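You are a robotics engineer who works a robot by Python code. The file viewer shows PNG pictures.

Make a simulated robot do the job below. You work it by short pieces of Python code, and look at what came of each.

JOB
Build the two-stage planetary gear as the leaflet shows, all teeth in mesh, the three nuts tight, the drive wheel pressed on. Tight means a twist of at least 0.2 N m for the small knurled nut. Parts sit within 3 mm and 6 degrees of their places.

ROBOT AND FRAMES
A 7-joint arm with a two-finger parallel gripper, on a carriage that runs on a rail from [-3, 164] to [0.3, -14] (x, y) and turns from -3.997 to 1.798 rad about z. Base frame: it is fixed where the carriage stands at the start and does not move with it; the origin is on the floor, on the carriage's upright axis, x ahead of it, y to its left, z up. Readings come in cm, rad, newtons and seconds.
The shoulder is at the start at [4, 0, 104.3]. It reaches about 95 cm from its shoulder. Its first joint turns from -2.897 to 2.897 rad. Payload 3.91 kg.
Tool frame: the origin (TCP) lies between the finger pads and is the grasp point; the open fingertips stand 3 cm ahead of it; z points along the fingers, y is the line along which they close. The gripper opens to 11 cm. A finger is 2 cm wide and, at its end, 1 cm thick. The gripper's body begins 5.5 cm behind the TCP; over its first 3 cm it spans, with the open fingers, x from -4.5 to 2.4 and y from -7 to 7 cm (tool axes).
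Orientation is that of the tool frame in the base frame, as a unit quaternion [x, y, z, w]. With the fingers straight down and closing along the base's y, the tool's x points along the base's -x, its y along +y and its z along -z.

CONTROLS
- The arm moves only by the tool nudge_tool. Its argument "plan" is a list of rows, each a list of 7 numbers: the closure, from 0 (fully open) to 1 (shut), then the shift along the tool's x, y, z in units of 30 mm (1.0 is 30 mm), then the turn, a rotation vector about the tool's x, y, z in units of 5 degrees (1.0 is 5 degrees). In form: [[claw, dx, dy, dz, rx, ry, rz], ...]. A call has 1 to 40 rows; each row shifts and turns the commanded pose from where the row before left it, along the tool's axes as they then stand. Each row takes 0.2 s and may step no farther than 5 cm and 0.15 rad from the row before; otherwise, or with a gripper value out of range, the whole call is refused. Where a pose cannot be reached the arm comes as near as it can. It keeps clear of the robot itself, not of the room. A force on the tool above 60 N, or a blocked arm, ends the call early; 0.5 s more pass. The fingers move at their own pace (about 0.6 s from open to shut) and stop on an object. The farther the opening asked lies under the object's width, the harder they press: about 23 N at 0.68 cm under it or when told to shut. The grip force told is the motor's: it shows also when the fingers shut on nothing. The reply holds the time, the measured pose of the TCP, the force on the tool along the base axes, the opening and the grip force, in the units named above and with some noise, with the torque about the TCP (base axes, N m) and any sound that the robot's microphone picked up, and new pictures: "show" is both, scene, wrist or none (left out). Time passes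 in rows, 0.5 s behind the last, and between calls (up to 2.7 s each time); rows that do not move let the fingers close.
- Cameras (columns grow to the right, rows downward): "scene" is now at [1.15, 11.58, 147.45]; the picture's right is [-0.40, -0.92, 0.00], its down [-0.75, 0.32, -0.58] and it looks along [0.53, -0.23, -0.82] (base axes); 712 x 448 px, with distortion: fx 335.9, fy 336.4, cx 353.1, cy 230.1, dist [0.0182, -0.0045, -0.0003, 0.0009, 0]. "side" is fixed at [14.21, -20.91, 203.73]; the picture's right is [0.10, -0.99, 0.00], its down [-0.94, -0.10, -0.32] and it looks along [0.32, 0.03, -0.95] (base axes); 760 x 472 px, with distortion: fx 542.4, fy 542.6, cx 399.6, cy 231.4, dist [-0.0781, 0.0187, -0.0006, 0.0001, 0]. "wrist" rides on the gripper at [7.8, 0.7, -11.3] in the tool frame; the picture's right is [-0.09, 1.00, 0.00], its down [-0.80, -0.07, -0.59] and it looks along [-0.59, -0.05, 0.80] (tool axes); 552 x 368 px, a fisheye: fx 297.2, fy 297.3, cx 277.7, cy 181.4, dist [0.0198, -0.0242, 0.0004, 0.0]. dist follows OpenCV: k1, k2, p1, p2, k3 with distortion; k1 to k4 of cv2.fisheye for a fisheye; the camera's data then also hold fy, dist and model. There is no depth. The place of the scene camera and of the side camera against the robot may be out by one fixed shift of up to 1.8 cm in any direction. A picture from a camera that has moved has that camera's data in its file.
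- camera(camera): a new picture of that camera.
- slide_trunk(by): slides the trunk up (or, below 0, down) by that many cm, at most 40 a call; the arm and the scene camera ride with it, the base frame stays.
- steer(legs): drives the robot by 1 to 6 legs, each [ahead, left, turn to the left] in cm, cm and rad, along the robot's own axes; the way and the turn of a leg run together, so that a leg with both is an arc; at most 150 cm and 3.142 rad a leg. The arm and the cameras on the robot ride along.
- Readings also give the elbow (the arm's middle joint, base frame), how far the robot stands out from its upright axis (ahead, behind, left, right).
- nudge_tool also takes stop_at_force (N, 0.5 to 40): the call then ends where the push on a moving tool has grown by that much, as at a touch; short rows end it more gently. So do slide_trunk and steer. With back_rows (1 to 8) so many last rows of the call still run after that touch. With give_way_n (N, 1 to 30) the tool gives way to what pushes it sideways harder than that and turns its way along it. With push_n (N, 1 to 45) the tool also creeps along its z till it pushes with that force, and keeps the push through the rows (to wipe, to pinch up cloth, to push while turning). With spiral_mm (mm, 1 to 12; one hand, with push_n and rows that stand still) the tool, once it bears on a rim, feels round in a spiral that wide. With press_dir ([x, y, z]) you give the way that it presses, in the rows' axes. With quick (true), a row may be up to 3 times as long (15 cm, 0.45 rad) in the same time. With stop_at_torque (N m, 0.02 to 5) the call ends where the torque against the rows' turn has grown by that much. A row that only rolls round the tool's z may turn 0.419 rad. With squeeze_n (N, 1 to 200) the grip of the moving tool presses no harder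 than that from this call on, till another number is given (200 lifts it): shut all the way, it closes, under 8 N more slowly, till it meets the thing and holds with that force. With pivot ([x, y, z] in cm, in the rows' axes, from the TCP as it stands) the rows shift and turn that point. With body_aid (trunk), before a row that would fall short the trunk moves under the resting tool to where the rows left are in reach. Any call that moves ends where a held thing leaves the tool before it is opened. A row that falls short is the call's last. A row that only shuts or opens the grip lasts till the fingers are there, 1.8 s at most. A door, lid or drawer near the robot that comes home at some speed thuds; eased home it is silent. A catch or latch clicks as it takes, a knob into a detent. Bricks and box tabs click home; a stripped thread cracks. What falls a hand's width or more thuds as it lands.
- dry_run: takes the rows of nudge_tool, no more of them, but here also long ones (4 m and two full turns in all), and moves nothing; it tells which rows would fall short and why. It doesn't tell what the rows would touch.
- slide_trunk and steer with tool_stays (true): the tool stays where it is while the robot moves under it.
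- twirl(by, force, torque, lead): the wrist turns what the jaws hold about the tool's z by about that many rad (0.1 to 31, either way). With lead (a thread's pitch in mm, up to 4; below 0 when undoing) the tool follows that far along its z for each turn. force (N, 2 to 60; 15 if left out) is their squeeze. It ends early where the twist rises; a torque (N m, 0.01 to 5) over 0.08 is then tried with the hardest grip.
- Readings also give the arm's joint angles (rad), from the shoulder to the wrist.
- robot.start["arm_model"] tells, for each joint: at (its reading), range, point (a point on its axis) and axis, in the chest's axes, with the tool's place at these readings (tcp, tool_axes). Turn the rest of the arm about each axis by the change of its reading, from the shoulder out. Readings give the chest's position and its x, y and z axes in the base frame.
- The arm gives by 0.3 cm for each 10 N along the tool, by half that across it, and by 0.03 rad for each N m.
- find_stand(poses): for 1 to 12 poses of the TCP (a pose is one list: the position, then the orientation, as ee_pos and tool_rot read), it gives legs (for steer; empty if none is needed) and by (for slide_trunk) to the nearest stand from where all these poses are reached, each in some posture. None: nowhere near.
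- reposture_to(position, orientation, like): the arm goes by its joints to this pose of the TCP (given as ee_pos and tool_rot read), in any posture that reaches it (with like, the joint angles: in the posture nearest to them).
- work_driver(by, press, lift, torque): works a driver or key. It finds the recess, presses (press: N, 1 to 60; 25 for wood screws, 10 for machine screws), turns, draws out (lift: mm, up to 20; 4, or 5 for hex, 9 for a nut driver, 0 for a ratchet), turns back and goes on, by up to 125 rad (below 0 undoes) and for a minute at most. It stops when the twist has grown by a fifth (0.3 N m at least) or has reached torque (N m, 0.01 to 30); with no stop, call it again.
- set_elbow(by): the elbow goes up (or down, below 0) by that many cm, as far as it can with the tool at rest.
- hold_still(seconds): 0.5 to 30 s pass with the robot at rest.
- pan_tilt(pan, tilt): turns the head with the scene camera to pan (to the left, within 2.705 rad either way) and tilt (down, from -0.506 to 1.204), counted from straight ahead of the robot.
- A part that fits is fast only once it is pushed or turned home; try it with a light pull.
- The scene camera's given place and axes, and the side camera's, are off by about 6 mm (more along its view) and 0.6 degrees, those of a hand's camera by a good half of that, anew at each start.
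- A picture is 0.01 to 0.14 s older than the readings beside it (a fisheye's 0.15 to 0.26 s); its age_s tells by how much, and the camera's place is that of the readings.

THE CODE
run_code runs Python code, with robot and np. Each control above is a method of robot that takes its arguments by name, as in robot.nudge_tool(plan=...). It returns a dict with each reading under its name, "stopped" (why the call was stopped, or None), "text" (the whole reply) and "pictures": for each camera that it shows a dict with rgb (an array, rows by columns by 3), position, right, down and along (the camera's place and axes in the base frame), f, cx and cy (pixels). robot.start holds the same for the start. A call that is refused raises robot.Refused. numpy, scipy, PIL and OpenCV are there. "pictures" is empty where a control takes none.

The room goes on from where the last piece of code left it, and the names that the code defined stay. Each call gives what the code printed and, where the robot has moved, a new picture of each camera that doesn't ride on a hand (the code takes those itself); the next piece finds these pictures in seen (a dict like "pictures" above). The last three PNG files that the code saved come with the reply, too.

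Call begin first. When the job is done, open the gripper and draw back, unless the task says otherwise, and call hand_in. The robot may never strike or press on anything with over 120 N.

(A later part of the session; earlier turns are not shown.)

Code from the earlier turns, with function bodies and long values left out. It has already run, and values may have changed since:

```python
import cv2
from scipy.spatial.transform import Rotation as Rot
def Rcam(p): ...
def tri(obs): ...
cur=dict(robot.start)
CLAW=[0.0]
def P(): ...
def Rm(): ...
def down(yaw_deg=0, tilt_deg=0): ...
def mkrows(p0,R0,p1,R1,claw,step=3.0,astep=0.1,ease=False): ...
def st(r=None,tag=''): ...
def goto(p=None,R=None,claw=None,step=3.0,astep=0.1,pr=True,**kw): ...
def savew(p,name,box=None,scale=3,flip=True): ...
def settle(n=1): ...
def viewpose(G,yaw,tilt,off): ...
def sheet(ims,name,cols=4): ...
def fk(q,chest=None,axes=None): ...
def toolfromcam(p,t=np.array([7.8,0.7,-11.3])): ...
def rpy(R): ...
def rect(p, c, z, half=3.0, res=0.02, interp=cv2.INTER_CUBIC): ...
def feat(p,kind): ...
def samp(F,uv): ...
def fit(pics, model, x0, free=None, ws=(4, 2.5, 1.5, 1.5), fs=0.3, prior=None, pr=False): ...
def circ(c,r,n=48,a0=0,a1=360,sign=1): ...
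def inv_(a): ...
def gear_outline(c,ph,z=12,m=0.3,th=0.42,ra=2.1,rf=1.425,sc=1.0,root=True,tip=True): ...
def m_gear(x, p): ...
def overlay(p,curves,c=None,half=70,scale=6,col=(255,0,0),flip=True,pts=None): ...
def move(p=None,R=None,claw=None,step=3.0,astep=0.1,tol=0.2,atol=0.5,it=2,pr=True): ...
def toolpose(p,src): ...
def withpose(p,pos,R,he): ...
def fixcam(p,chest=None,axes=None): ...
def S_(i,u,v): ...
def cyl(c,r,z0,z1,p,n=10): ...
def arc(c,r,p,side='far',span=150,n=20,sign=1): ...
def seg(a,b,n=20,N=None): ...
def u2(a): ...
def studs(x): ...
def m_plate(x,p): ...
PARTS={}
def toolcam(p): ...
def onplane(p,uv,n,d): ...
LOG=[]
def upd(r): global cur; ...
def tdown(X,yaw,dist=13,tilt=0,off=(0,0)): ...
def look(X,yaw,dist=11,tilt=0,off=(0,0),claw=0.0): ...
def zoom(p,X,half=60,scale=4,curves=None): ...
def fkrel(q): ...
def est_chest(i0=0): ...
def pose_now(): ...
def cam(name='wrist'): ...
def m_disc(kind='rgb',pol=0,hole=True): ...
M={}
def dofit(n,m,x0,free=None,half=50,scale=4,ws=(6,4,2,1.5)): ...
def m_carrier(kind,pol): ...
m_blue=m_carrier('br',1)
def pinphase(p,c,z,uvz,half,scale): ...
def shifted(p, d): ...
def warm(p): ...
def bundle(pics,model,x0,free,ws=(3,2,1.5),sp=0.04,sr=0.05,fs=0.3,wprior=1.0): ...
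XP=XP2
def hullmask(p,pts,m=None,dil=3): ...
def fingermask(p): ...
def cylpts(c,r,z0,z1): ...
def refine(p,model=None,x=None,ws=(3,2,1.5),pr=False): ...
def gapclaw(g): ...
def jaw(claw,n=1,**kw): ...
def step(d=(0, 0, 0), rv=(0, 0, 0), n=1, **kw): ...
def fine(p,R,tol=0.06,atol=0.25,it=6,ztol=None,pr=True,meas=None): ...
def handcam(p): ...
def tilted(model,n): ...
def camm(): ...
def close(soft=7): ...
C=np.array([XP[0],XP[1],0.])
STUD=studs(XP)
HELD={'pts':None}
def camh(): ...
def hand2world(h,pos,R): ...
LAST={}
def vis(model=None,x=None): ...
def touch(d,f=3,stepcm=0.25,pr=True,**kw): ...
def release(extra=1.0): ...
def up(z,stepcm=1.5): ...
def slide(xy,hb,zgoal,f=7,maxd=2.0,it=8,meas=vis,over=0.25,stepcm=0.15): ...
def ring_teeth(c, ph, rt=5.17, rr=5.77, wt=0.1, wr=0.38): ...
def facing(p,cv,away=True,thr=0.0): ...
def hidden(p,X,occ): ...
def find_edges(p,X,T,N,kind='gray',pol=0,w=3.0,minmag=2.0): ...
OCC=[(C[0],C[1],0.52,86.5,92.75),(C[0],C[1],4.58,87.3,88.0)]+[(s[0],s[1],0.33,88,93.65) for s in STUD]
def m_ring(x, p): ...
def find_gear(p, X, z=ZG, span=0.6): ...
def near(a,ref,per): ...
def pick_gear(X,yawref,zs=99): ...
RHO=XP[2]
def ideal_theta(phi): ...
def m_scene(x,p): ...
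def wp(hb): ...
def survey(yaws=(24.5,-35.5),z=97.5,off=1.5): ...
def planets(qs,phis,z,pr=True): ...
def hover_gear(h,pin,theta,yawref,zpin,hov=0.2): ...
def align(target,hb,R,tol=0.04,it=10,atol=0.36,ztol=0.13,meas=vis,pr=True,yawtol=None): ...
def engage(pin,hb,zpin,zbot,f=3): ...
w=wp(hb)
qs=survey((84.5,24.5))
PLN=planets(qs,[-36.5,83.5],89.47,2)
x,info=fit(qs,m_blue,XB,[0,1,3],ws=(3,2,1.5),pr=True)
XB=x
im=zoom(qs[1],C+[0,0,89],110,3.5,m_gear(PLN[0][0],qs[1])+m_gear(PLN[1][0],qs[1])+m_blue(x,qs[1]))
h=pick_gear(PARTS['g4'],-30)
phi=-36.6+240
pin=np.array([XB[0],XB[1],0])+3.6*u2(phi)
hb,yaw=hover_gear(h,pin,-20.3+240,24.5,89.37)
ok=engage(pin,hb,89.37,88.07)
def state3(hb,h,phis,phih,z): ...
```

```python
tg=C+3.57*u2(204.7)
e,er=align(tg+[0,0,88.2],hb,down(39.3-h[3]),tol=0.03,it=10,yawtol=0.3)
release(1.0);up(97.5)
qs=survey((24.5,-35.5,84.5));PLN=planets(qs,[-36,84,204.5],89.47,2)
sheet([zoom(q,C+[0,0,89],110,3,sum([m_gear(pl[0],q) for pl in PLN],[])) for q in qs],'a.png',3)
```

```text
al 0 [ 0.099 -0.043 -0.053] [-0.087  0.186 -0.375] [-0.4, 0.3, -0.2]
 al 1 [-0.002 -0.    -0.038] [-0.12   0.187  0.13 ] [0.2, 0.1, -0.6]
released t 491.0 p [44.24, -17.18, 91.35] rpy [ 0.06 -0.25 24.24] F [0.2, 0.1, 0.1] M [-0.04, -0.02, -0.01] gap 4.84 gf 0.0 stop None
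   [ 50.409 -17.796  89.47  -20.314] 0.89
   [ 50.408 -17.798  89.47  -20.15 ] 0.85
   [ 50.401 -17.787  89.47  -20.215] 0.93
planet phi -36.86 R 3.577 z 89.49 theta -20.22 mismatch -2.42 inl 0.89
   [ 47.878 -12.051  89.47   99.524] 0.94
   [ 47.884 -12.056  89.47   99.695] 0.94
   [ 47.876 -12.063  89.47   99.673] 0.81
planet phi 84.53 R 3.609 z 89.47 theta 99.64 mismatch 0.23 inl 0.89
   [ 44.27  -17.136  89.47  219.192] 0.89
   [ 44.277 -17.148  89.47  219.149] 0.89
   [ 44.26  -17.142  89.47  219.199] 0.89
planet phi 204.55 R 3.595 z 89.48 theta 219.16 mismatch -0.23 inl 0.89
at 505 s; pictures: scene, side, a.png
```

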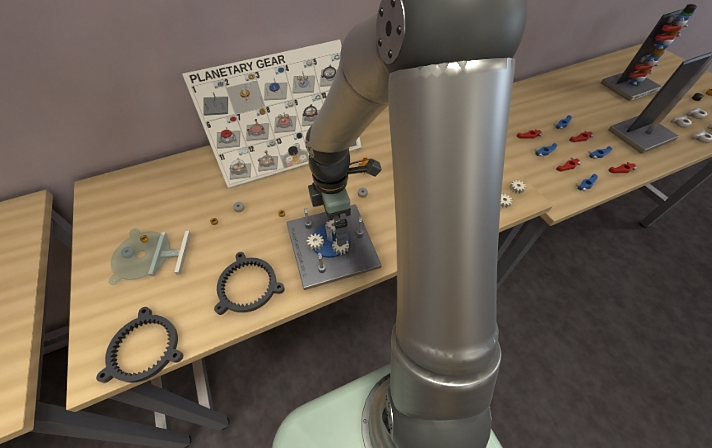

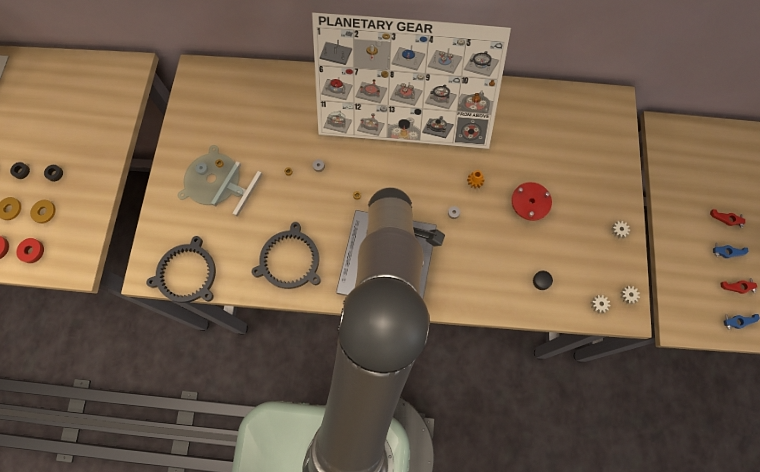

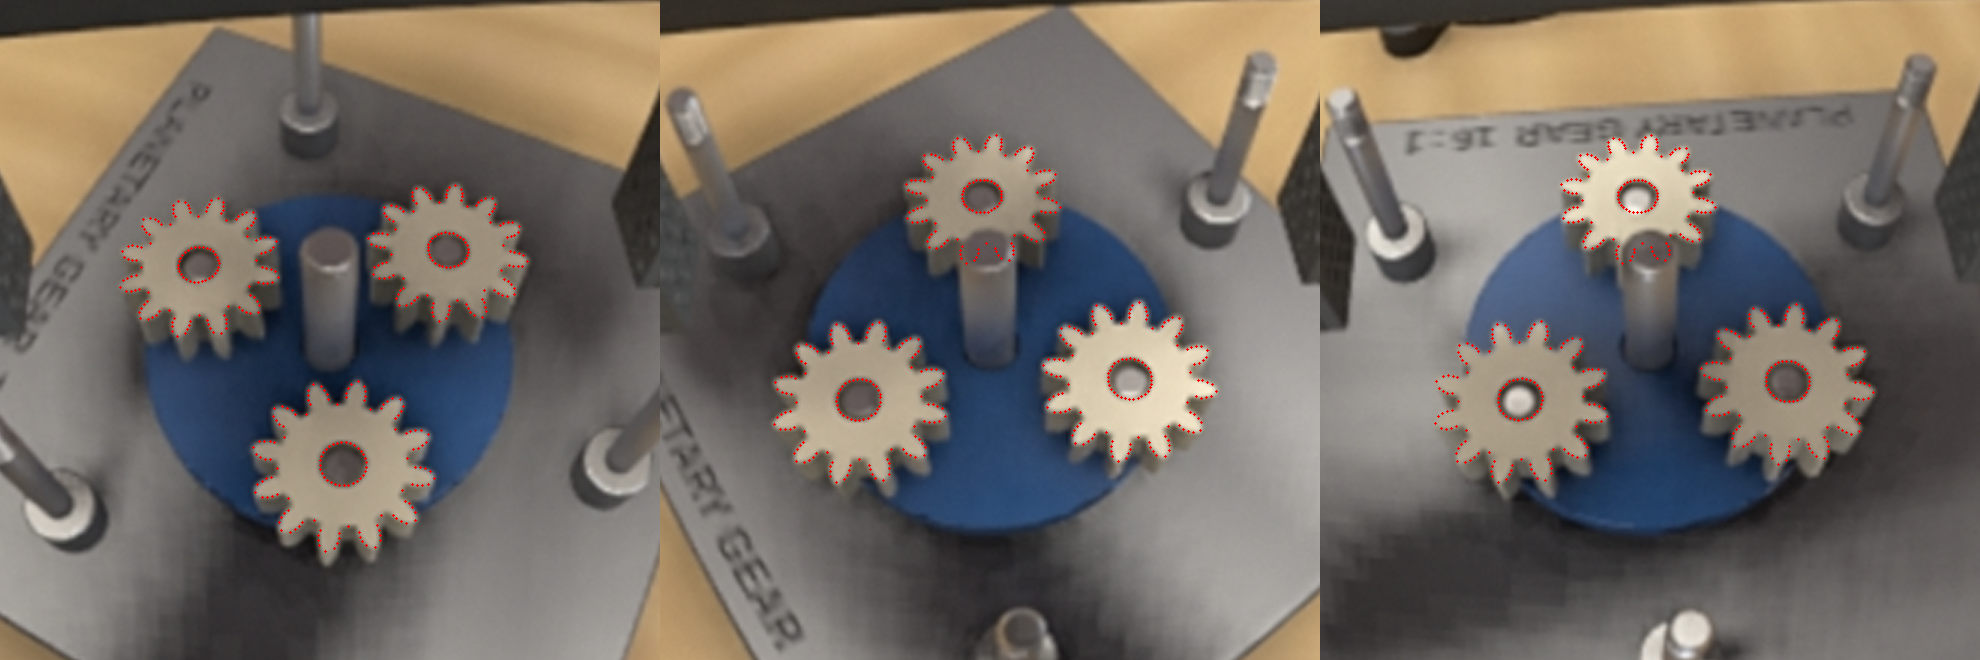

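```python
OCC.append((PLN[2][0][0],PLN[2][0][1],1.7,88.1,89.35))
def trim(phi,theta,ztop,yawref,R=3.58,tol=0.025):
    yaw=near(theta-14.9,yawref,30);tg=C+R*u2(phi);hb=np.array([0,0.021,-3.0])
    up(97.5);move([tg[0],tg[1],97.5],down(yaw),claw=gapclaw(5.0),pr=False)
    move([tg[0],tg[1],ztop+3.5],down(yaw),pr=False,step=2)
    align(tg+[0,0,ztop+0.3],hb,down(yaw),tol=0.08,it=4,pr=False)
    r=touch([0,0,-1.2],2,0.2)
    if r['stopped']: return
    tdir=u2(phi+90)
    for i in range(15):
        pos,Ra=vis();e=tg+[0,0,ztop-0.9]-hand2world(hb,pos,Ra);er=near(yaw-rpy(Ra)[2],0,360)
        print(' trim',i,e,'tang %.3f yaw %.2f'%(e@tdir,er))
        if abs(e@tdir)<tol and abs(er)<0.3 and np.linalg.norm(e[:2])<0.2: break
        step(e*0.5,(0,0,er*0.6 if abs(er)>0.27 else 0));settle()
    jaw(1.0,1,squeeze_n=5);settle(3);st();release(1.0);jaw(CLAW[0],1,squeeze_n=200);up(97.5)
trim(-36.35,ideal_theta(-36.35),89.47,-35)
qs=survey((-35.5,24.5));PLN=planets(qs,[-36,84,204.5],89.47,2)
```

```text
touch [ 50.42 -17.78  91.71] F [0.5, -0.1, -1.1] M [-0.01, 0.0, -0.04] gap 4.99 |  | []
 trim 0 [-0.017  0.05  -0.229] tang 0.031 yaw 0.25
 trim 1 [0.003 0.032 0.04 ] tang 0.028 yaw 0.27
 trim 2 [0.002 0.035 0.039] tang 0.029 yaw 0.27
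 trim 3 [0.001 0.038 0.037] tang 0.031 yaw 0.27
 trim 4 [0.002 0.035 0.039] tang 0.030 yaw 0.27
 trim 5 [ 0.005  0.034 -0.059] tang 0.030 yaw 0.23
 trim 6 [ 0.004  0.031 -0.06 ] tang 0.027 yaw 0.24
 trim 7 [ 0.004  0.033 -0.058] tang 0.029 yaw 0.24
 trim 8 [-0.039 -0.066  0.042] tang -0.076 yaw 0.30
 trim 9 [ 0.049 -0.105 -0.058] tang -0.056 yaw 0.26
 trim 10 [0.007 0.025 0.052] tang 0.024 yaw 0.27
 t 524.2 p [50.35, -17.82, 91.4] rpy [ -0.12  -0.4  -33.94] F [0.4, 0.2, -0.3] M [0.02, 0.02, -0.02] gap 3.94 gf 3.3 stop None
released t 525.0 p [50.35, -17.81, 91.41] rpy [ -0.12  -0.4  -33.94] F [0.0, 0.6, 0.1] M [-0.03, -0.04, 0.02] gap 4.94 gf 0.0 stop None
   [ 50.391 -17.781  89.47  -20.383] 0.86
   [ 50.41  -17.788  89.47  -20.306] 0.91
planet phi -36.72 R 3.578 z 89.46 theta -20.34 mismatch -2.26 inl 0.88
   [ 47.88  -12.059  89.47   99.567] 0.92
   [ 47.878 -12.054  89.47   99.663] 0.96
planet phi 84.61 R 3.606 z 89.48 theta 99.61 mismatch 0.35 inl 0.93
   [ 44.274 -17.146  89.47  219.237] 0.93
   [ 44.264 -17.128  89.47  219.084] 0.89
planet phi 204.36 R 3.597 z 89.50 theta 219.14 mismatch -0.62 inl 0.90
at 531 s; pictures: scene, side
```

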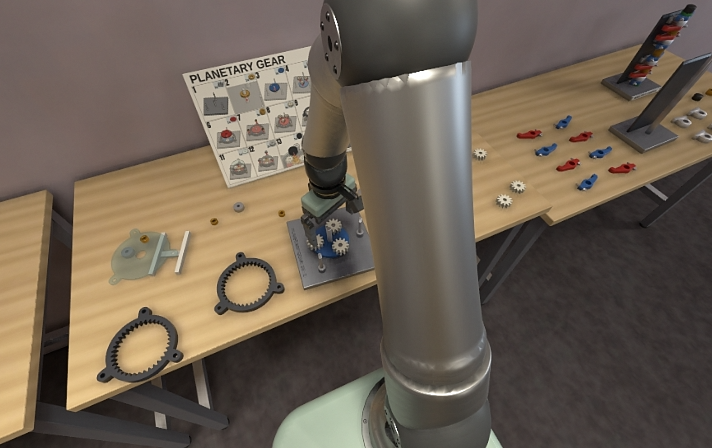

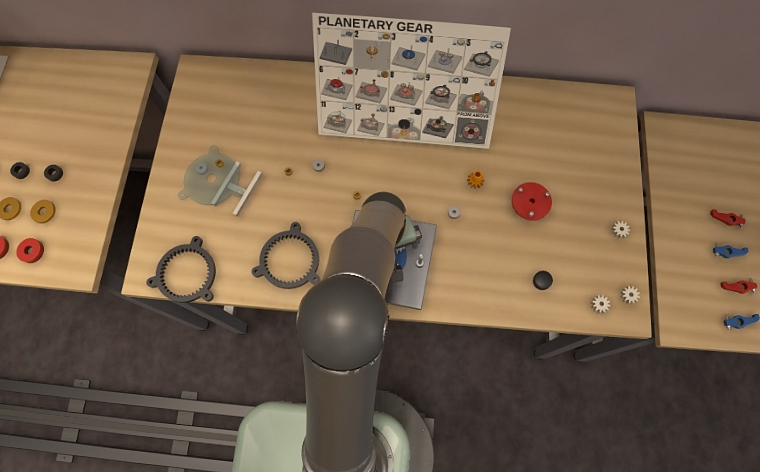

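```python
def trim(k,ztop,yawref,tol=0.5,it=12):
    x=PLN[k][0];phi=PLN[k][1];yaw=near(x[3]-14.9,yawref,30);tg=np.array([x[0],x[1],0]);hb=np.array([0,0.021,-3.0])
    up(97.5);move([tg[0],tg[1],97.5],down(yaw),claw=gapclaw(5.0),pr=False)
    move([tg[0],tg[1],ztop+3.5],down(yaw),pr=False,step=2)
    align(tg+[0,0,ztop+0.3],hb,down(yaw),tol=0.08,it=4,pr=False)
    r=touch([0,0,-1.2],2,0.2)
    if r['stopped']: return
    align(tg+[0,0,ztop-0.9],hb,down(yaw),tol=0.04,it=8,pr=False,ztol=0.2)
    jaw(1.0,1,squeeze_n=6);settle(3)
    for i in range(it):
        vis();pl=planets([LAST['q']],[p_[1] for p_ in PLN],ztop,pr=False)
        print(i,' '.join('[phi %.2f th %.2f mis %.2f]'%(p_[1],p_[0][3],p_[2]) for p_ in pl))
        m=pl[k][2];mo=np.mean([pl[j][2] for j in range(3) if j!=k])
        if abs(m)<tol and abs(mo)<tol*1.5: break
        dphi=-mo/3 if abs(mo)>tol*1.5 else 0
        step(u2(phi+90)*np.radians(dphi)*3.6*0.8,(0,0,np.clip(-(m+2*dphi)*0.7,-3,3) if abs(m+2*dphi)>tol*0.7 else 0));settle()
    release(1.0);jaw(CLAW[0],1,squeeze_n=200);up(97.5)
trim(0,89.47,-35)
qs=survey((-35.5,24.5));PLN=planets(qs,[-36,84,204.5],89.47,2)
```

```text
touch [ 50.42 -17.67  91.7 ] F [0.8, 0.8, 0.0] M [-0.02, -0.01, 0.0] gap 5.06 |  | []
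0 [phi -37.34 th -20.29 mis -3.46] [phi 84.19 th 99.43 mis -0.66] [phi 204.42 th 218.88 mis -0.75]
1 [phi -37.26 th -17.68 mis -0.69] [phi 82.77 th 98.87 mis -4.07] [phi 204.45 th 218.27 mis -1.31]
2 [phi -35.51 th -18.29 mis 2.21] [phi 83.21 th 99.55 mis -2.51] [phi 205.02 th 218.95 mis 0.50]
3 [phi -35.23 th -20.26 mis 0.80] [phi 83.70 th 99.85 mis -1.24] [phi 205.36 th 219.29 mis 1.52]
4 [phi -35.32 th -21.14 mis -0.27] [phi 83.63 th 99.75 mis -1.47] [phi 205.14 th 219.26 mis 1.05]
released t 549.8 p [50.5, -17.82, 91.74] rpy [  0.07   0.14 -36.36] F [-1.0, -0.2, -0.2] M [0.0, 0.03, -0.03] gap 4.91 gf 0.0 stop None
   [ 50.505 -17.751  89.47  -20.968] 0.85
   [ 50.512 -17.761  89.47  -21.124] 0.92
planet phi -35.29 R 3.655 z 89.45 theta -21.05 mismatch -0.12 inl 0.88
   [ 47.917 -12.066  89.47   99.819] 0.94
   [ 47.916 -12.06   89.47   99.755] 0.90
planet phi 84.02 R 3.603 z 89.48 theta 99.79 mismatch -0.65 inl 0.92
   [ 44.327 -17.158  89.47  219.274] 0.91
   [ 44.327 -17.154  89.47  219.347] 0.90
planet phi 205.13 R 3.548 z 89.48 theta 219.31 mismatch 1.08 inl 0.92
at 557 s; pictures: scene, side
```

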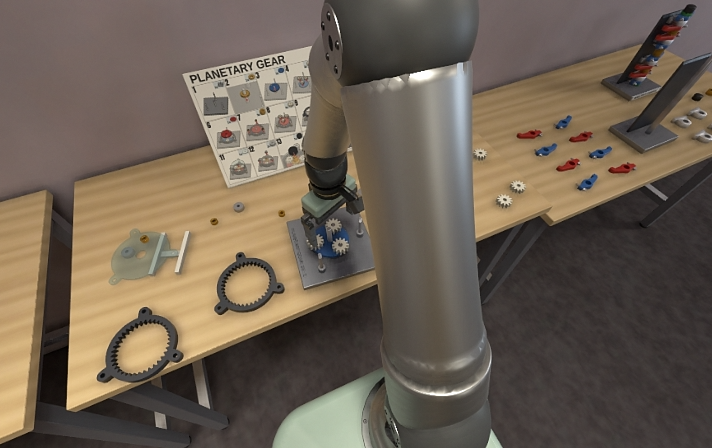

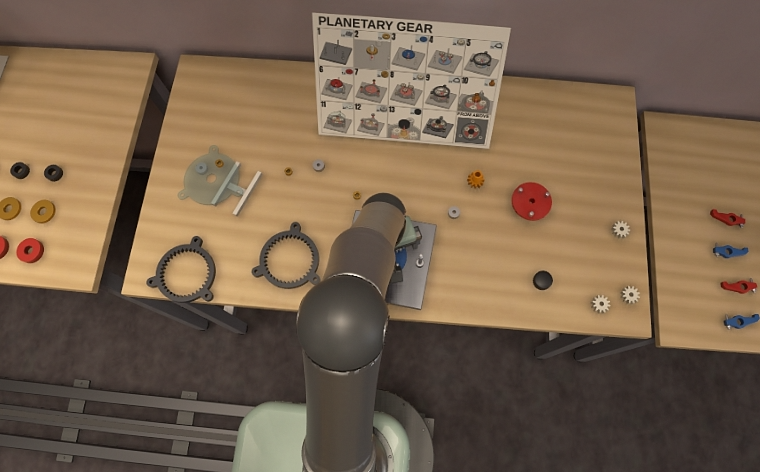

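```python
def m_scene(x,p):
    L=m_plate(XP,p)
    for pl in PLN: L+=m_gear(pl[0],p)
    return L
def vis(model=None,x=None):
    p=camh();q=refine(p,model or SCENE[0],XP,ws=(3,1.5));LAST['p']=p;LAST['q']=q;return q['tp'],q['tR']
SCENE=[m_scene]
X=M['r1'].copy();la=X[3]+240;yaw=near(la+90,0,180);print(la,yaw)
gp=np.array([X[0],X[1],0])+6.97*u2(la)
up(99);move([gp[0],gp[1],99],down(yaw),claw=gapclaw(5.0),pr=False)
move([gp[0],gp[1],91.5],down(yaw),pr=False)
p=camh();X,info=fit(p,m_ring,X,[0,1,3],pr=True)
def ringvis():
    p=camh();q=refine(p,m_ring,X,ws=(3,1.5));LAST['q']=q;return q['tp'],q['tR']
la=X[3]+240;yaw=near(la+90,0,180);gp=np.array([X[0],X[1],0])+6.97*u2(la)
move([gp[0],gp[1],89.9],down(yaw),pr=False)
r=touch([0,0,88.25-pose_now()[0][2]],3,0.2)
e,er=align(gp+[0,0,85.2],np.array([0,0.02,-3.0]),down(yaw),tol=0.05,meas=ringvis,ztol=0.1)
q=LAST['q'];sheet([zoom(q,X[:3],170,3,m_ring(X,q))],'a.png',1)
```

```text
238.24203805098148 -31.757961949018522
[45.156  6.144 86.398 -1.803  1.353  6.668  7.785  1.073  0.417  0.007  0.095  0.439] n 309 / 366 mad 0.26 inl 0.67
touch [41.58  0.15 88.23] F [0.3, 1.1, 0.2] M [-0.01, 0.0, -0.01] gap 5.06 |  | []
 al 0 [-0.097  0.024 -0.092] [-0.134 -0.261 -0.125] [0.3, 1.1, 0.2]
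 al 1 [-0.017 -0.01   0.041] [-0.08  -0.329 -0.086] [-0.1, -0.6, 1.0]
at 567 s; pictures: scene, side, a.png
```

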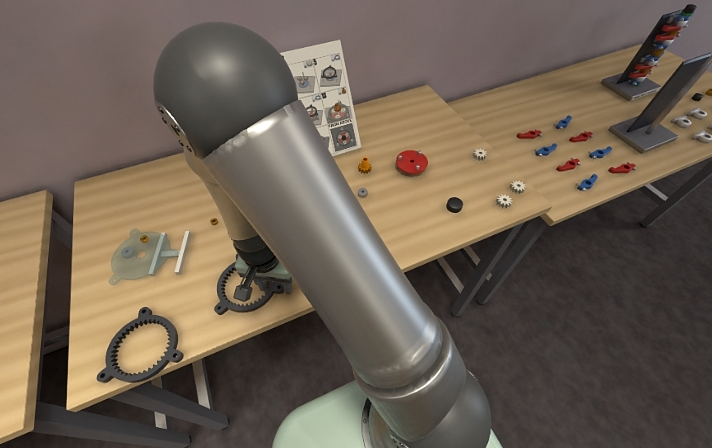

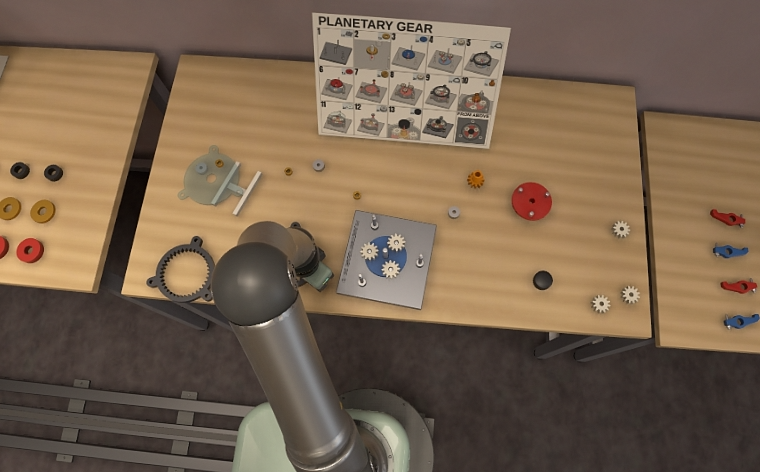

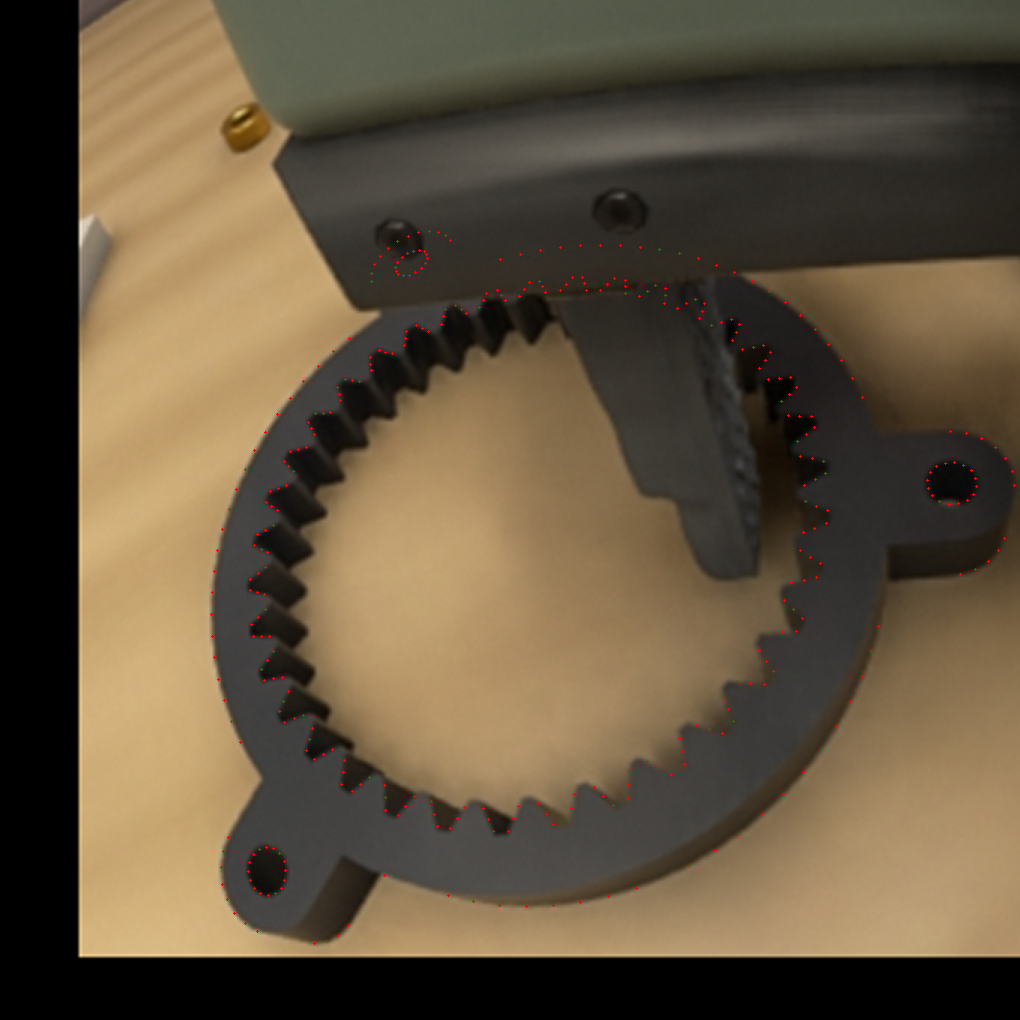

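```python
close();vis_=ringvis();pos0,R0=vis_
q=LAST['q'];X1,info=fit(q,m_ring,X,[0,1,3],pr=True)
Rh=(R0*down(0).inv())
h0=np.r_[Rh.inv().apply(X[:3]-pos0),X[3]-rpy(R0)[2],X[4:],0,0];print(h0)
step([0,0,2.0],n=5);r=settle(4);print(r['mean force'],r['moment'],r['finger_gap'])
m_ringt=tilted(m_ring,12)
def ring_in_hand(p,h0,ws=(6,4,2.5,1.5)):
    q=handcam(p);q['mask']=p['fmask']
    h,info=fit(q,m_ringt,h0,[0,1,2,3,12,13],ws=ws);print('ring in hand',h[:4],h[12:],'n',info['n'],'inl %.2f'%info['inl'])
    LAST['hand']=zoom(q,h[:3],170,3,m_ringt(h,q));return h
h=ring_in_hand(camh(),h0)
sheet([LAST['hand']],'a.png',1)
```

```text
closed t 570.0 p [41.55, 0.15, 88.2] rpy [ -0.06   0.22 -31.69] F [0.1, 0.2, 0.0] M [-0.05, -0.03, -0.01] gap 3.78 gf 22.3 stop None
[45.156  6.144 86.398 -1.783  1.353  6.668  7.785  1.073  0.417  0.007  0.095  0.439] n 236 / 366 mad 0.14 inl 0.58
[-0.012  7.002 -1.758 29.907  1.353  6.668  7.785  1.073  0.417  0.007  0.095  0.439  0.     0.   ]
[0.09, 0.24, -2.04] [-0.13, 0.07, 0.01] 3.77
ring in hand [-0.017  6.995 -1.749 29.944] [ 0.06  -0.157] n 242 inl 0.60
at 572 s; pictures: scene, side, a.png
```

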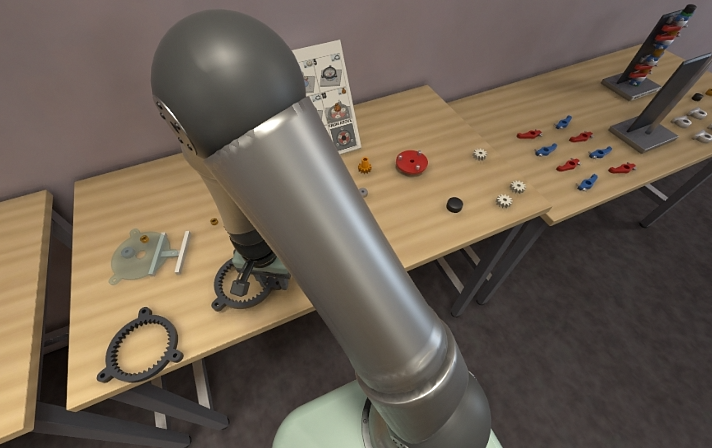

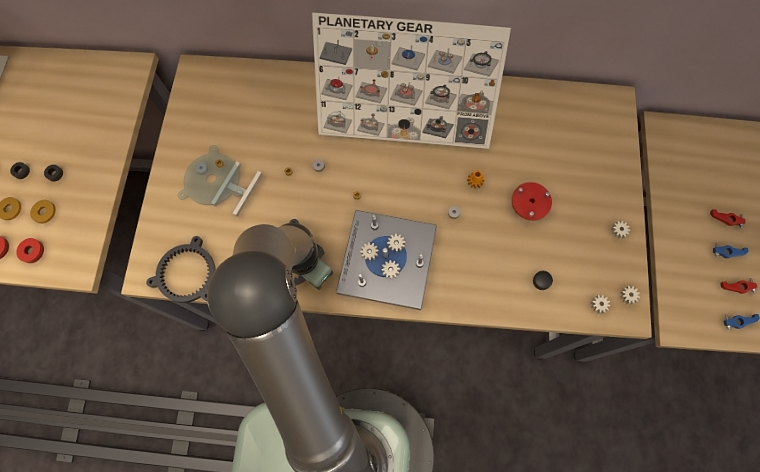

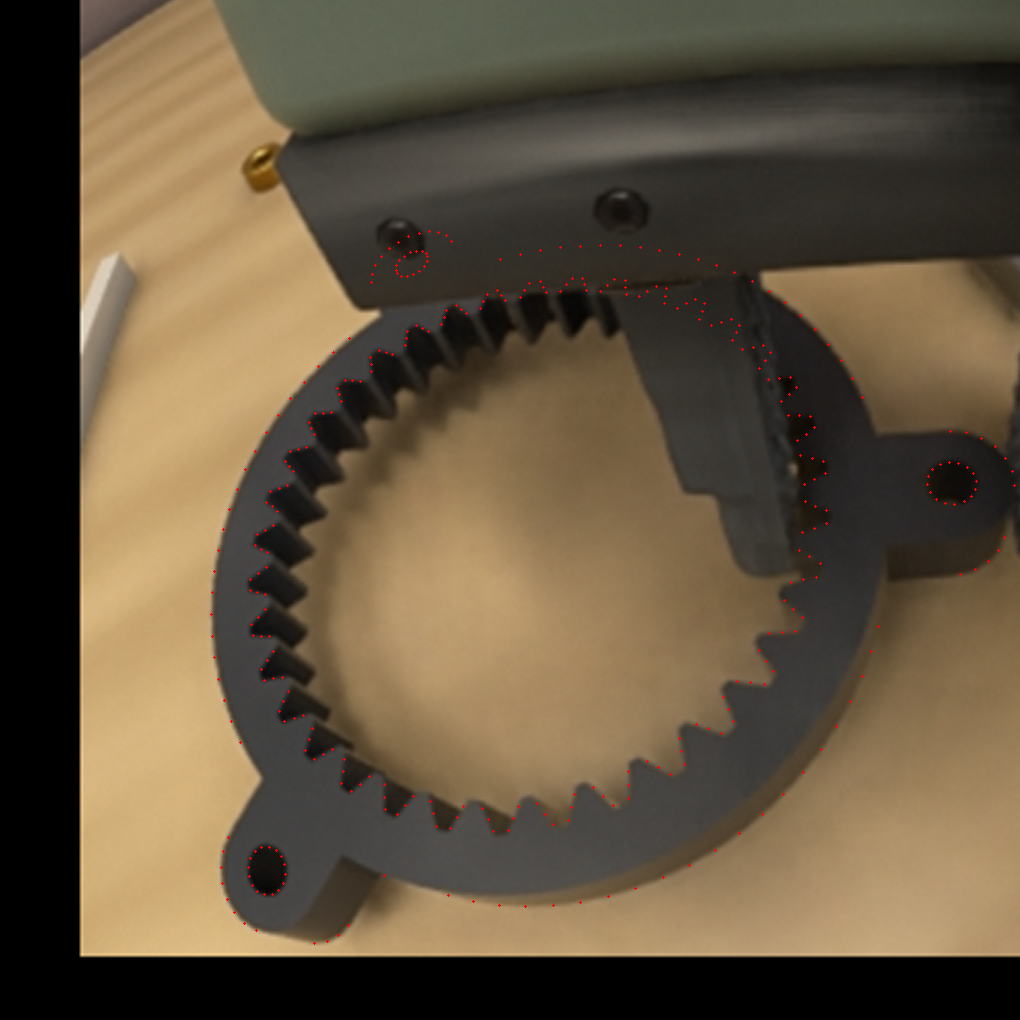

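```python
def ring_pts(h):
    L=[];c=np.array(h[:3]);Rt=Rot.from_rotvec(np.radians([h[12],h[13],0]))
    for a in range(0,360,15):
        L.append(np.array([c+Rt.apply(r*u2(b)-[0,0,dz]) for r in (5.15,6.72) for b in (a,a+15) for dz in (0,1.4)]))
    for k in range(3):
        a=h[3]+120*k
        L.append(np.vstack([c+Rt.apply(cylpts(r*u2(a),1.1,0,-1.4)) for r in (6.6,7.79)]))
    return L
def holes_in_hand(h,thick=1.4):
    Rt=Rot.from_rotvec(np.radians([h[12],h[13],0]))
    return np.array([h[:3]+Rt.apply(7.783*u2(h[3]+120*k)-[0,0,thick]) for k in range(3)])
def tool_for(h,yawref,tilt=(0,0)):
    yaw=near(RHO-h[3],yawref,120)
    Rt=Rot.from_rotvec(np.radians([h[12],h[13],0]))
    return Rot.from_rotvec(np.radians([tilt[0],tilt[1],0]))*Rot.from_euler('z',yaw,degrees=True)*Rt.inv()*down(0)
def hole_err(H,pos,Ra,z):
    W=np.array([hand2world(x,pos,Ra) for x in H])
    S=np.array([min(STUD,key=lambda s:np.linalg.norm(s[:2]-w[:2])) for w in W])+[0,0,z]
    return S-W,W
def align3(H,R,z,tol=0.05,it=15,ztol=0.15,pr=True):
    hb=H.mean(0)
    for i in range(it+1):
        pos,Ra=vis();E,W=hole_err(H,pos,Ra,z);e=E.mean(0);er=np.degrees((R*Ra.inv()).as_rotvec())
        mx=np.linalg.norm(E[:,:2],axis=1).max()
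        if pr: print(' a3',i,'centre',e,'rot',er,'max %.3f'%mx,'dz',E[:,2],cur['ft_force'])
        if (mx<tol and abs(e[2])<ztol and np.abs(er[:2]).max()<0.45) or i==it: break
        g=1.0 if np.linalg.norm(e)>0.25 else 0.5
        rv=np.where(np.abs(er)>[0.4,0.4,0.12],er*np.where(np.abs(er)>0.8,0.9,0.6),0)
        arm=(Ra*down(0).inv()).apply(hb)
        r=step(e*g-np.cross(np.radians(rv),arm),rv)
        if r['stopped']: st(r);break
        settle()
    return E
HELD['pts']=ring_pts(h);H=holes_in_hand(h);Rg=tool_for(h,-5)
tp=C+[0,0,0]-(Rg*down(0).inv()).apply(H.mean(0));print(tp,rpy(Rg))
up(100);move(tp+[0,0,97],Rg,pr=False,step=2)
move(tp+[0,0,94.7],Rg)
h=ring_in_hand(camh(),h,ws=(2.5,1.5));H=holes_in_hand(h);Rg=tool_for(h,-5)
E=align3(H,Rg,94.0)
q=LAST['q'];sheet([zoom(q,C+[0,0,92],190,3,m_scene(XP,q))],'a.png',1)
```

```text
[ 46.894 -22.611   3.157] [-0.06   0.157 -5.45 ]
 t 578.6 p [46.94, -22.52, 97.82] rpy [-0.12  0.11 -5.39] F [-0.6, 0.0, -1.7] M [-0.16, -0.02, 0.02] gap 3.7 gf 21.1 stop None
ring in hand [ 0.077  7.01  -1.912 29.607] [ 0.202 -0.628] n 90 inl 0.14
 a3 0 centre [-0.241 -0.151 -0.529] rot [-0.068  0.614  0.281] max 0.320 dz [-0.608 -0.466 -0.511] [-0.6, 0.0, -1.7]
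 a3 1 centre [0.021 0.038 0.019] rot [-0.121  0.056  0.259] max 0.069 dz [0.005 0.016 0.036] [0.1, -0.4, -1.2]
 a3 2 centre [0.112 0.007 0.038] rot [-0.215  0.108  0.294] max 0.152 dz [0.013 0.033 0.069] [-0.2, -0.2, -1.5]
 a3 3 centre [ 0.121 -0.091  0.064] rot [-0.222  0.145 -0.291] max 0.186 dz [0.033 0.062 0.095] [-0.5, -0.2, 0.3]
 a3 4 centre [0.022 0.102 0.062] rot [0.109 0.15  0.25 ] max 0.132 dz [0.049 0.087 0.049] [-0.1, -0.4, -2.6]
 a3 5 centre [0.021 0.113 0.058] rot [0.101 0.078 0.241] max 0.143 dz [0.054 0.075 0.045] [0.0, 0.0, -2.6]
 a3 6 centre [ 0.046  0.038 -0.005] rot [-0.092  0.227 -0.296] max 0.099 dz [-0.038  0.013  0.011] [0.2, 0.2, -2.6]
 a3 7 centre [ 0.041  0.033 -0.008] rot [-0.099  0.225 -0.271] max 0.089 dz [-0.041  0.009  0.009] [-0.2, 0.5, -1.4]
 a3 8 centre [-0.031  0.072 -0.001] rot [0.104 0.2   0.257] max 0.113 dz [-0.02   0.03  -0.012] [0.3, 0.2, -2.5]
 a3 9 centre [-0.058 -0.007  0.041] rot [0.08  0.154 0.267] max 0.086 dz [0.027 0.065 0.033] [-0.6, 0.4, -2.5]
 a3 10 centre [-0.    -0.004 -0.005] rot [-0.074  0.368 -0.29 ] max 0.043 dz [-0.055  0.03   0.009] [0.3, -0.3, -1.6]
at 586 s; pictures: scene, side, a.png
```

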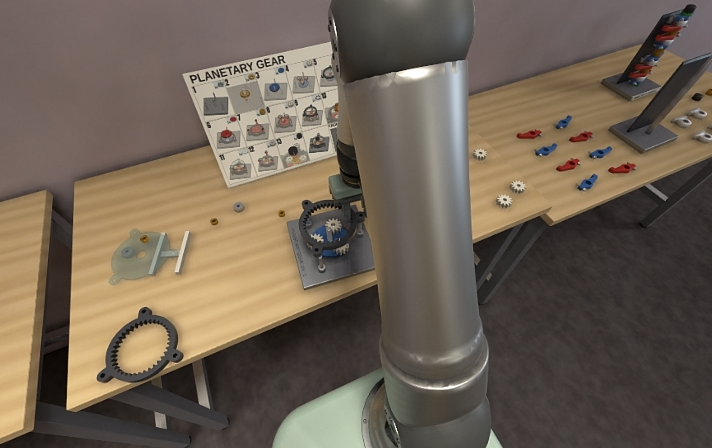

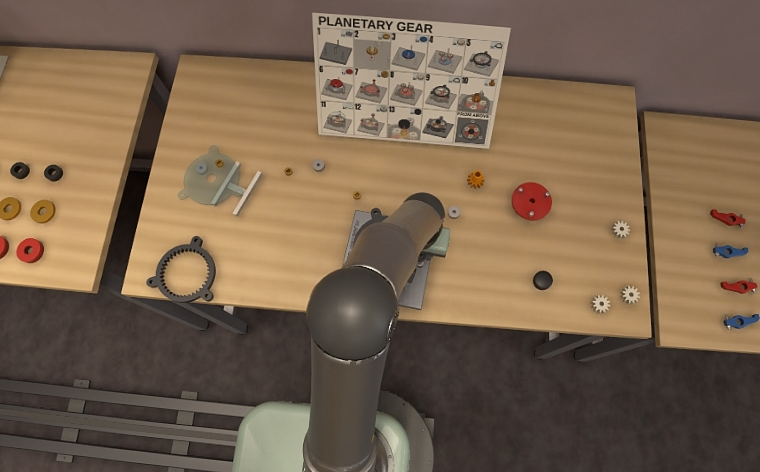

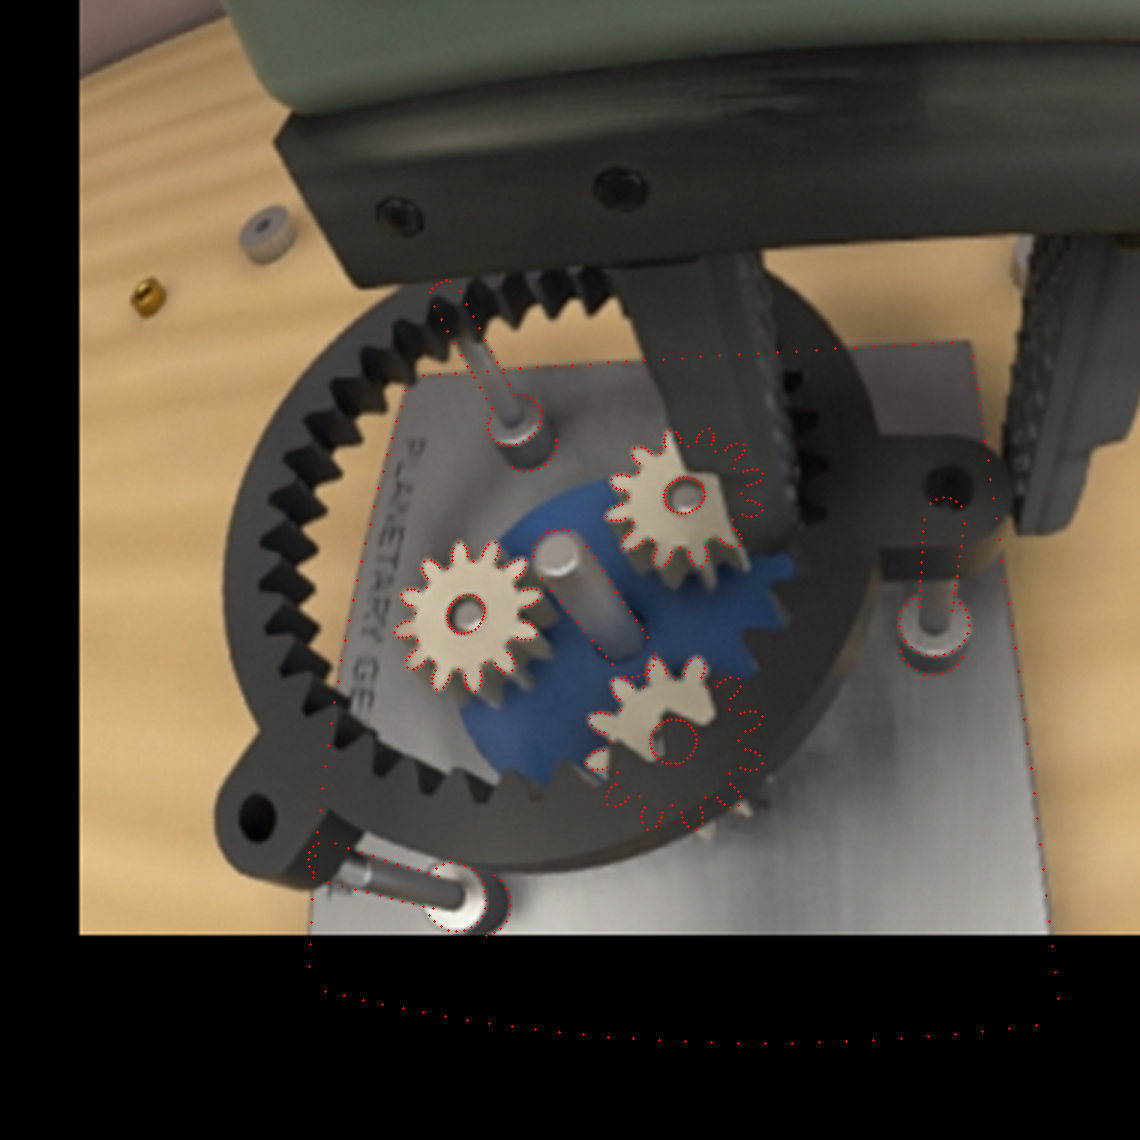

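```python
def ring_search(p,h0):
    q=handcam(p);q['mask']=p['fmask'];best=None
    for dy in (-8,-6,-4,-2,0,2,4,6,8):
        for tx in (-2,0,2):
            x=np.array(h0,float);Rz=Rot.from_euler('z',dy,degrees=True)*Rot.from_euler('x',tx,degrees=True)
            piv=np.array([0,0,x[2]]);x[:3]=piv+Rz.apply(x[:3]-piv);x[3]+=dy;x[12]=tx
            try: x,info=fit(q,m_ringt,x,[0,1,2,3,12,13],ws=(4,2.5,1.5))
            except Exception as e: continue
            if best is None or info['inl']>best[0]: best=(info['inl'],x)
    print('best',best[0],best[1][:4],best[1][12:]);LAST['hand']=zoom(q,best[1][:3],190,3,m_ringt(best[1],q));return best[1]
h=ring_search(LAST['p'],h0)
sheet([LAST['hand']],'a.png',1)
for l in LOG[-40:-20]: print(l['t'],l['finger_gap'],l['ee_pos'])
```

```text
best 0.4371584699453552 [ 0.199  6.986 -1.958 25.707] [-0.791  0.005]
561.3 5.06 [41.4, 0.14, 98.97]
562.5 5.06 [41.36, 0.37, 91.5]
562.8 5.06 [41.36, 0.38, 91.51]
563.4 5.06 [41.52, 0.17, 91.57]
563.7 5.06 [41.53, 0.17, 91.57]
564.4 5.06 [41.53, 0.08, 89.97]
564.6 5.06 [41.54, 0.08, 89.95]
566.8 5.06 [41.54, 0.14, 88.23]
567.1 5.06 [41.55, 0.15, 88.19]
567.4 5.06 [41.55, 0.16, 88.19]
568.8 3.79 [41.55, 0.15, 88.2]
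569.3 3.79 [41.55, 0.15, 88.2]
570.0 3.78 [41.55, 0.15, 88.2]
571.4 3.77 [41.51, 0.16, 90.04]
572.3 3.77 [41.51, 0.16, 90.02]
574.3 3.77 [41.37, -0.08, 99.97]
577.1 3.7 [46.98, -22.51, 100.21]
577.7 3.7 [46.97, -22.53, 100.24]
578.4 3.7 [46.93, -22.53, 97.82]
578.6 3.7 [46.94, -22.52, 97.82]
at 586 s; pictures: a.png
```

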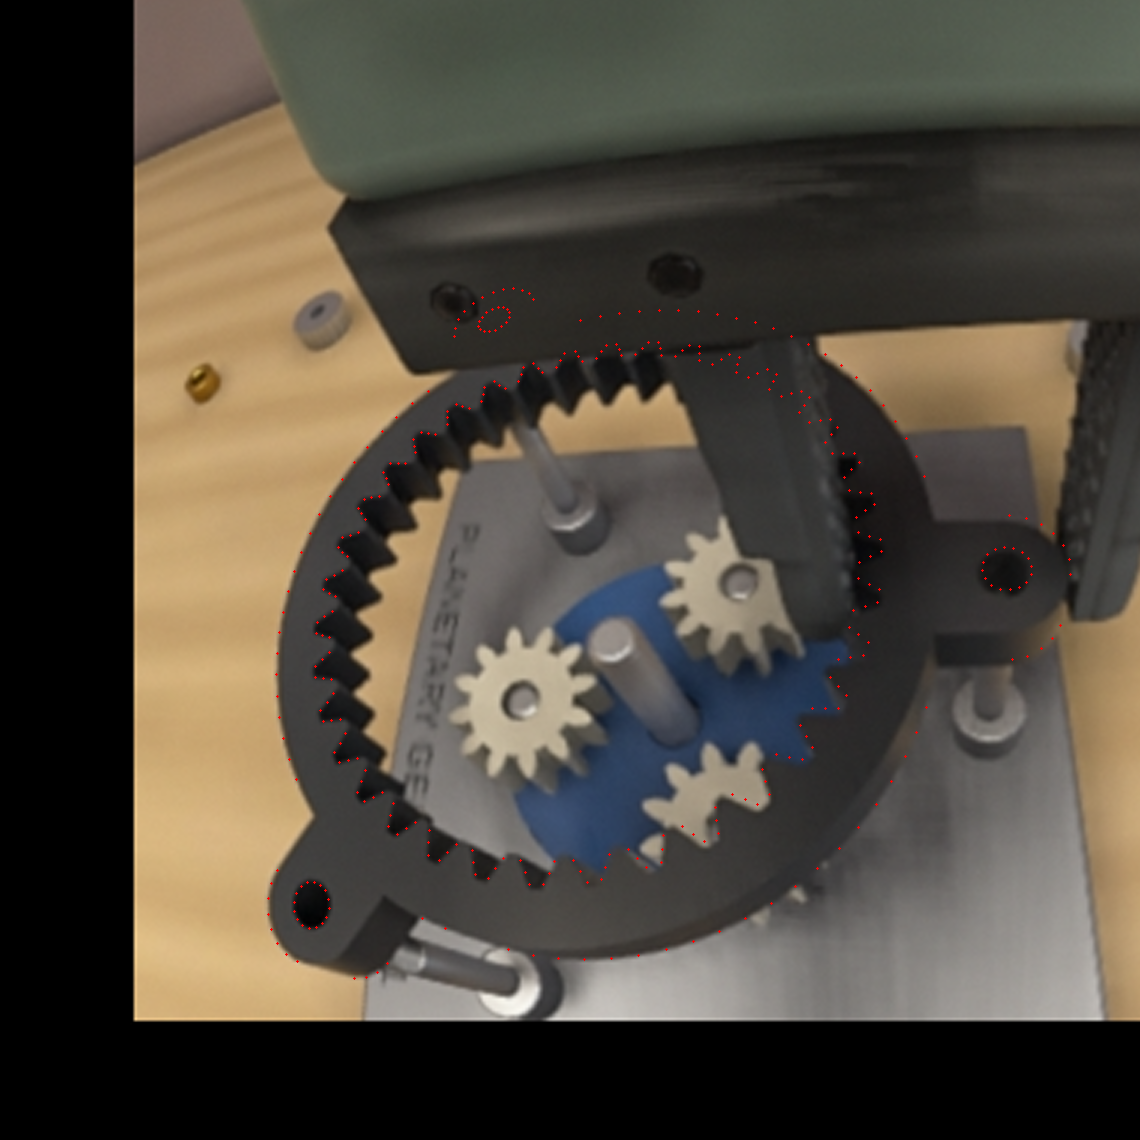

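```python
RG={'h':h}
def ringstate(z,yawref,pr=False):
    p=camh();h=RG['h'];q=handcam(p);q['mask']=p['fmask']
    h,info=fit(q,RG.get('model',m_ringt),h,[0,1,2,3,len(h)-2,len(h)-1],ws=(3,1.5,1.5));RG['h']=h;RG['inl']=info['inl'];HELD['pts']=RG.get('pts',ring_pts)(h)
    qq=refine(p,SCENE[0],XP,ws=(3,1.5));LAST['p']=p;LAST['q']=qq;LAST['hq']=q
    H=RG.get('holes',holes_in_hand)(h);Rg=RG.get('tool',tool_for)(h,yawref);pos,Ra=qq['tp'],qq['tR']
    E,W=hole_err(H,pos,Ra,z);er=np.degrees((Rg*Ra.inv()).as_rotvec())
    if pr: print(' ring: h',h[:4],h[-2:],'inl %.2f'%info['inl'],'| centre',E.mean(0),'rot',er,'max %.3f'%np.linalg.norm(E[:,:2],axis=1).max(),cur.get('mean force') or cur['ft_force'],cur['moment'])
    return E,er,H,Ra
def align3(z,yawref,tol=0.05,it=15,ztol=0.15):
    for i in range(it+1):
        E,er,H,Ra=ringstate(z,yawref,True);e=E.mean(0);mx=np.linalg.norm(E[:,:2],axis=1).max()
        if (mx<tol and abs(e[2])<ztol and np.abs(er[:2]).max()<0.45) or i==it: break
        g=1.0 if np.linalg.norm(e)>0.25 else 0.5
        rv=np.where(np.abs(er)>[0.4,0.4,0.2],er*np.where(np.abs(er)>0.8,0.9,0.5),0)
        arm=(Ra*down(0).inv()).apply(H.mean(0))
        r=step(e*g-np.cross(np.radians(rv),arm),rv,n=int(1+np.abs(rv).max()))
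        if r['stopped']: st(r);break
        settle()
    return E
HELD['pts']=ring_pts(h)
step([0,0,0.5],n=2);settle()
E=align3(94.5,-2,tol=0.15,it=3)
E=align3(93.98,-2)
q=LAST['q'];sheet([zoom(q,C+[0,0,92],190,3,m_scene(XP,q))],'a.png',1)
```

```text
ring: h [ 0.194  7.017 -2.027 25.423] [-0.447 -0.28 ] inl 0.58 | centre [-0.162  0.     0.152] rot [ 0.53  -0.029  3.965] max 0.649 [0.01, -0.34, -2.53] [-0.15, 0.06, -0.01]
 ring: h [ 0.193  7.021 -2.024 25.361] [-0.534 -0.381] inl 0.58 | centre [-0.001  0.015  0.084] rot [ 0.204 -0.317  0.715] max 0.111 [0.25, -0.52, -2.12] [-0.14, 0.0, 0.0]
 ring: h [ 0.193  7.019 -2.026 25.365] [-0.502 -0.366] inl 0.58 | centre [-0.001  0.017 -0.433] rot [ 0.171 -0.331  0.712] max 0.113 [0.25, -0.52, -2.12] [-0.14, 0.0, 0.0]
 ring: h [ 0.195  7.019 -2.026 25.39 ] [-0.486 -0.329] inl 0.59 | centre [-0.074 -0.008 -0.04 ] rot [ 0.433 -0.37   0.145] max 0.088 [0.16, 0.49, -1.93] [-0.17, 0.01, 0.0]
 ring: h [ 0.195  7.016 -2.027 25.393] [-0.458 -0.296] inl 0.60 | centre [-0.074  0.024 -0.014] rot [ 0.189 -0.165  0.116] max 0.090 [-0.14, 0.09, -2.33] [-0.14, 0.05, 0.04]
 ring: h [ 0.195  7.017 -2.025 25.408] [-0.473 -0.302] inl 0.59 | centre [ 0.003  0.021 -0.074] rot [ 0.2   -0.221  0.102] max 0.033 [0.05, 0.62, -2.27] [-0.17, -0.01, -0.02]
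at 591 s; pictures: scene, side, a.png
```

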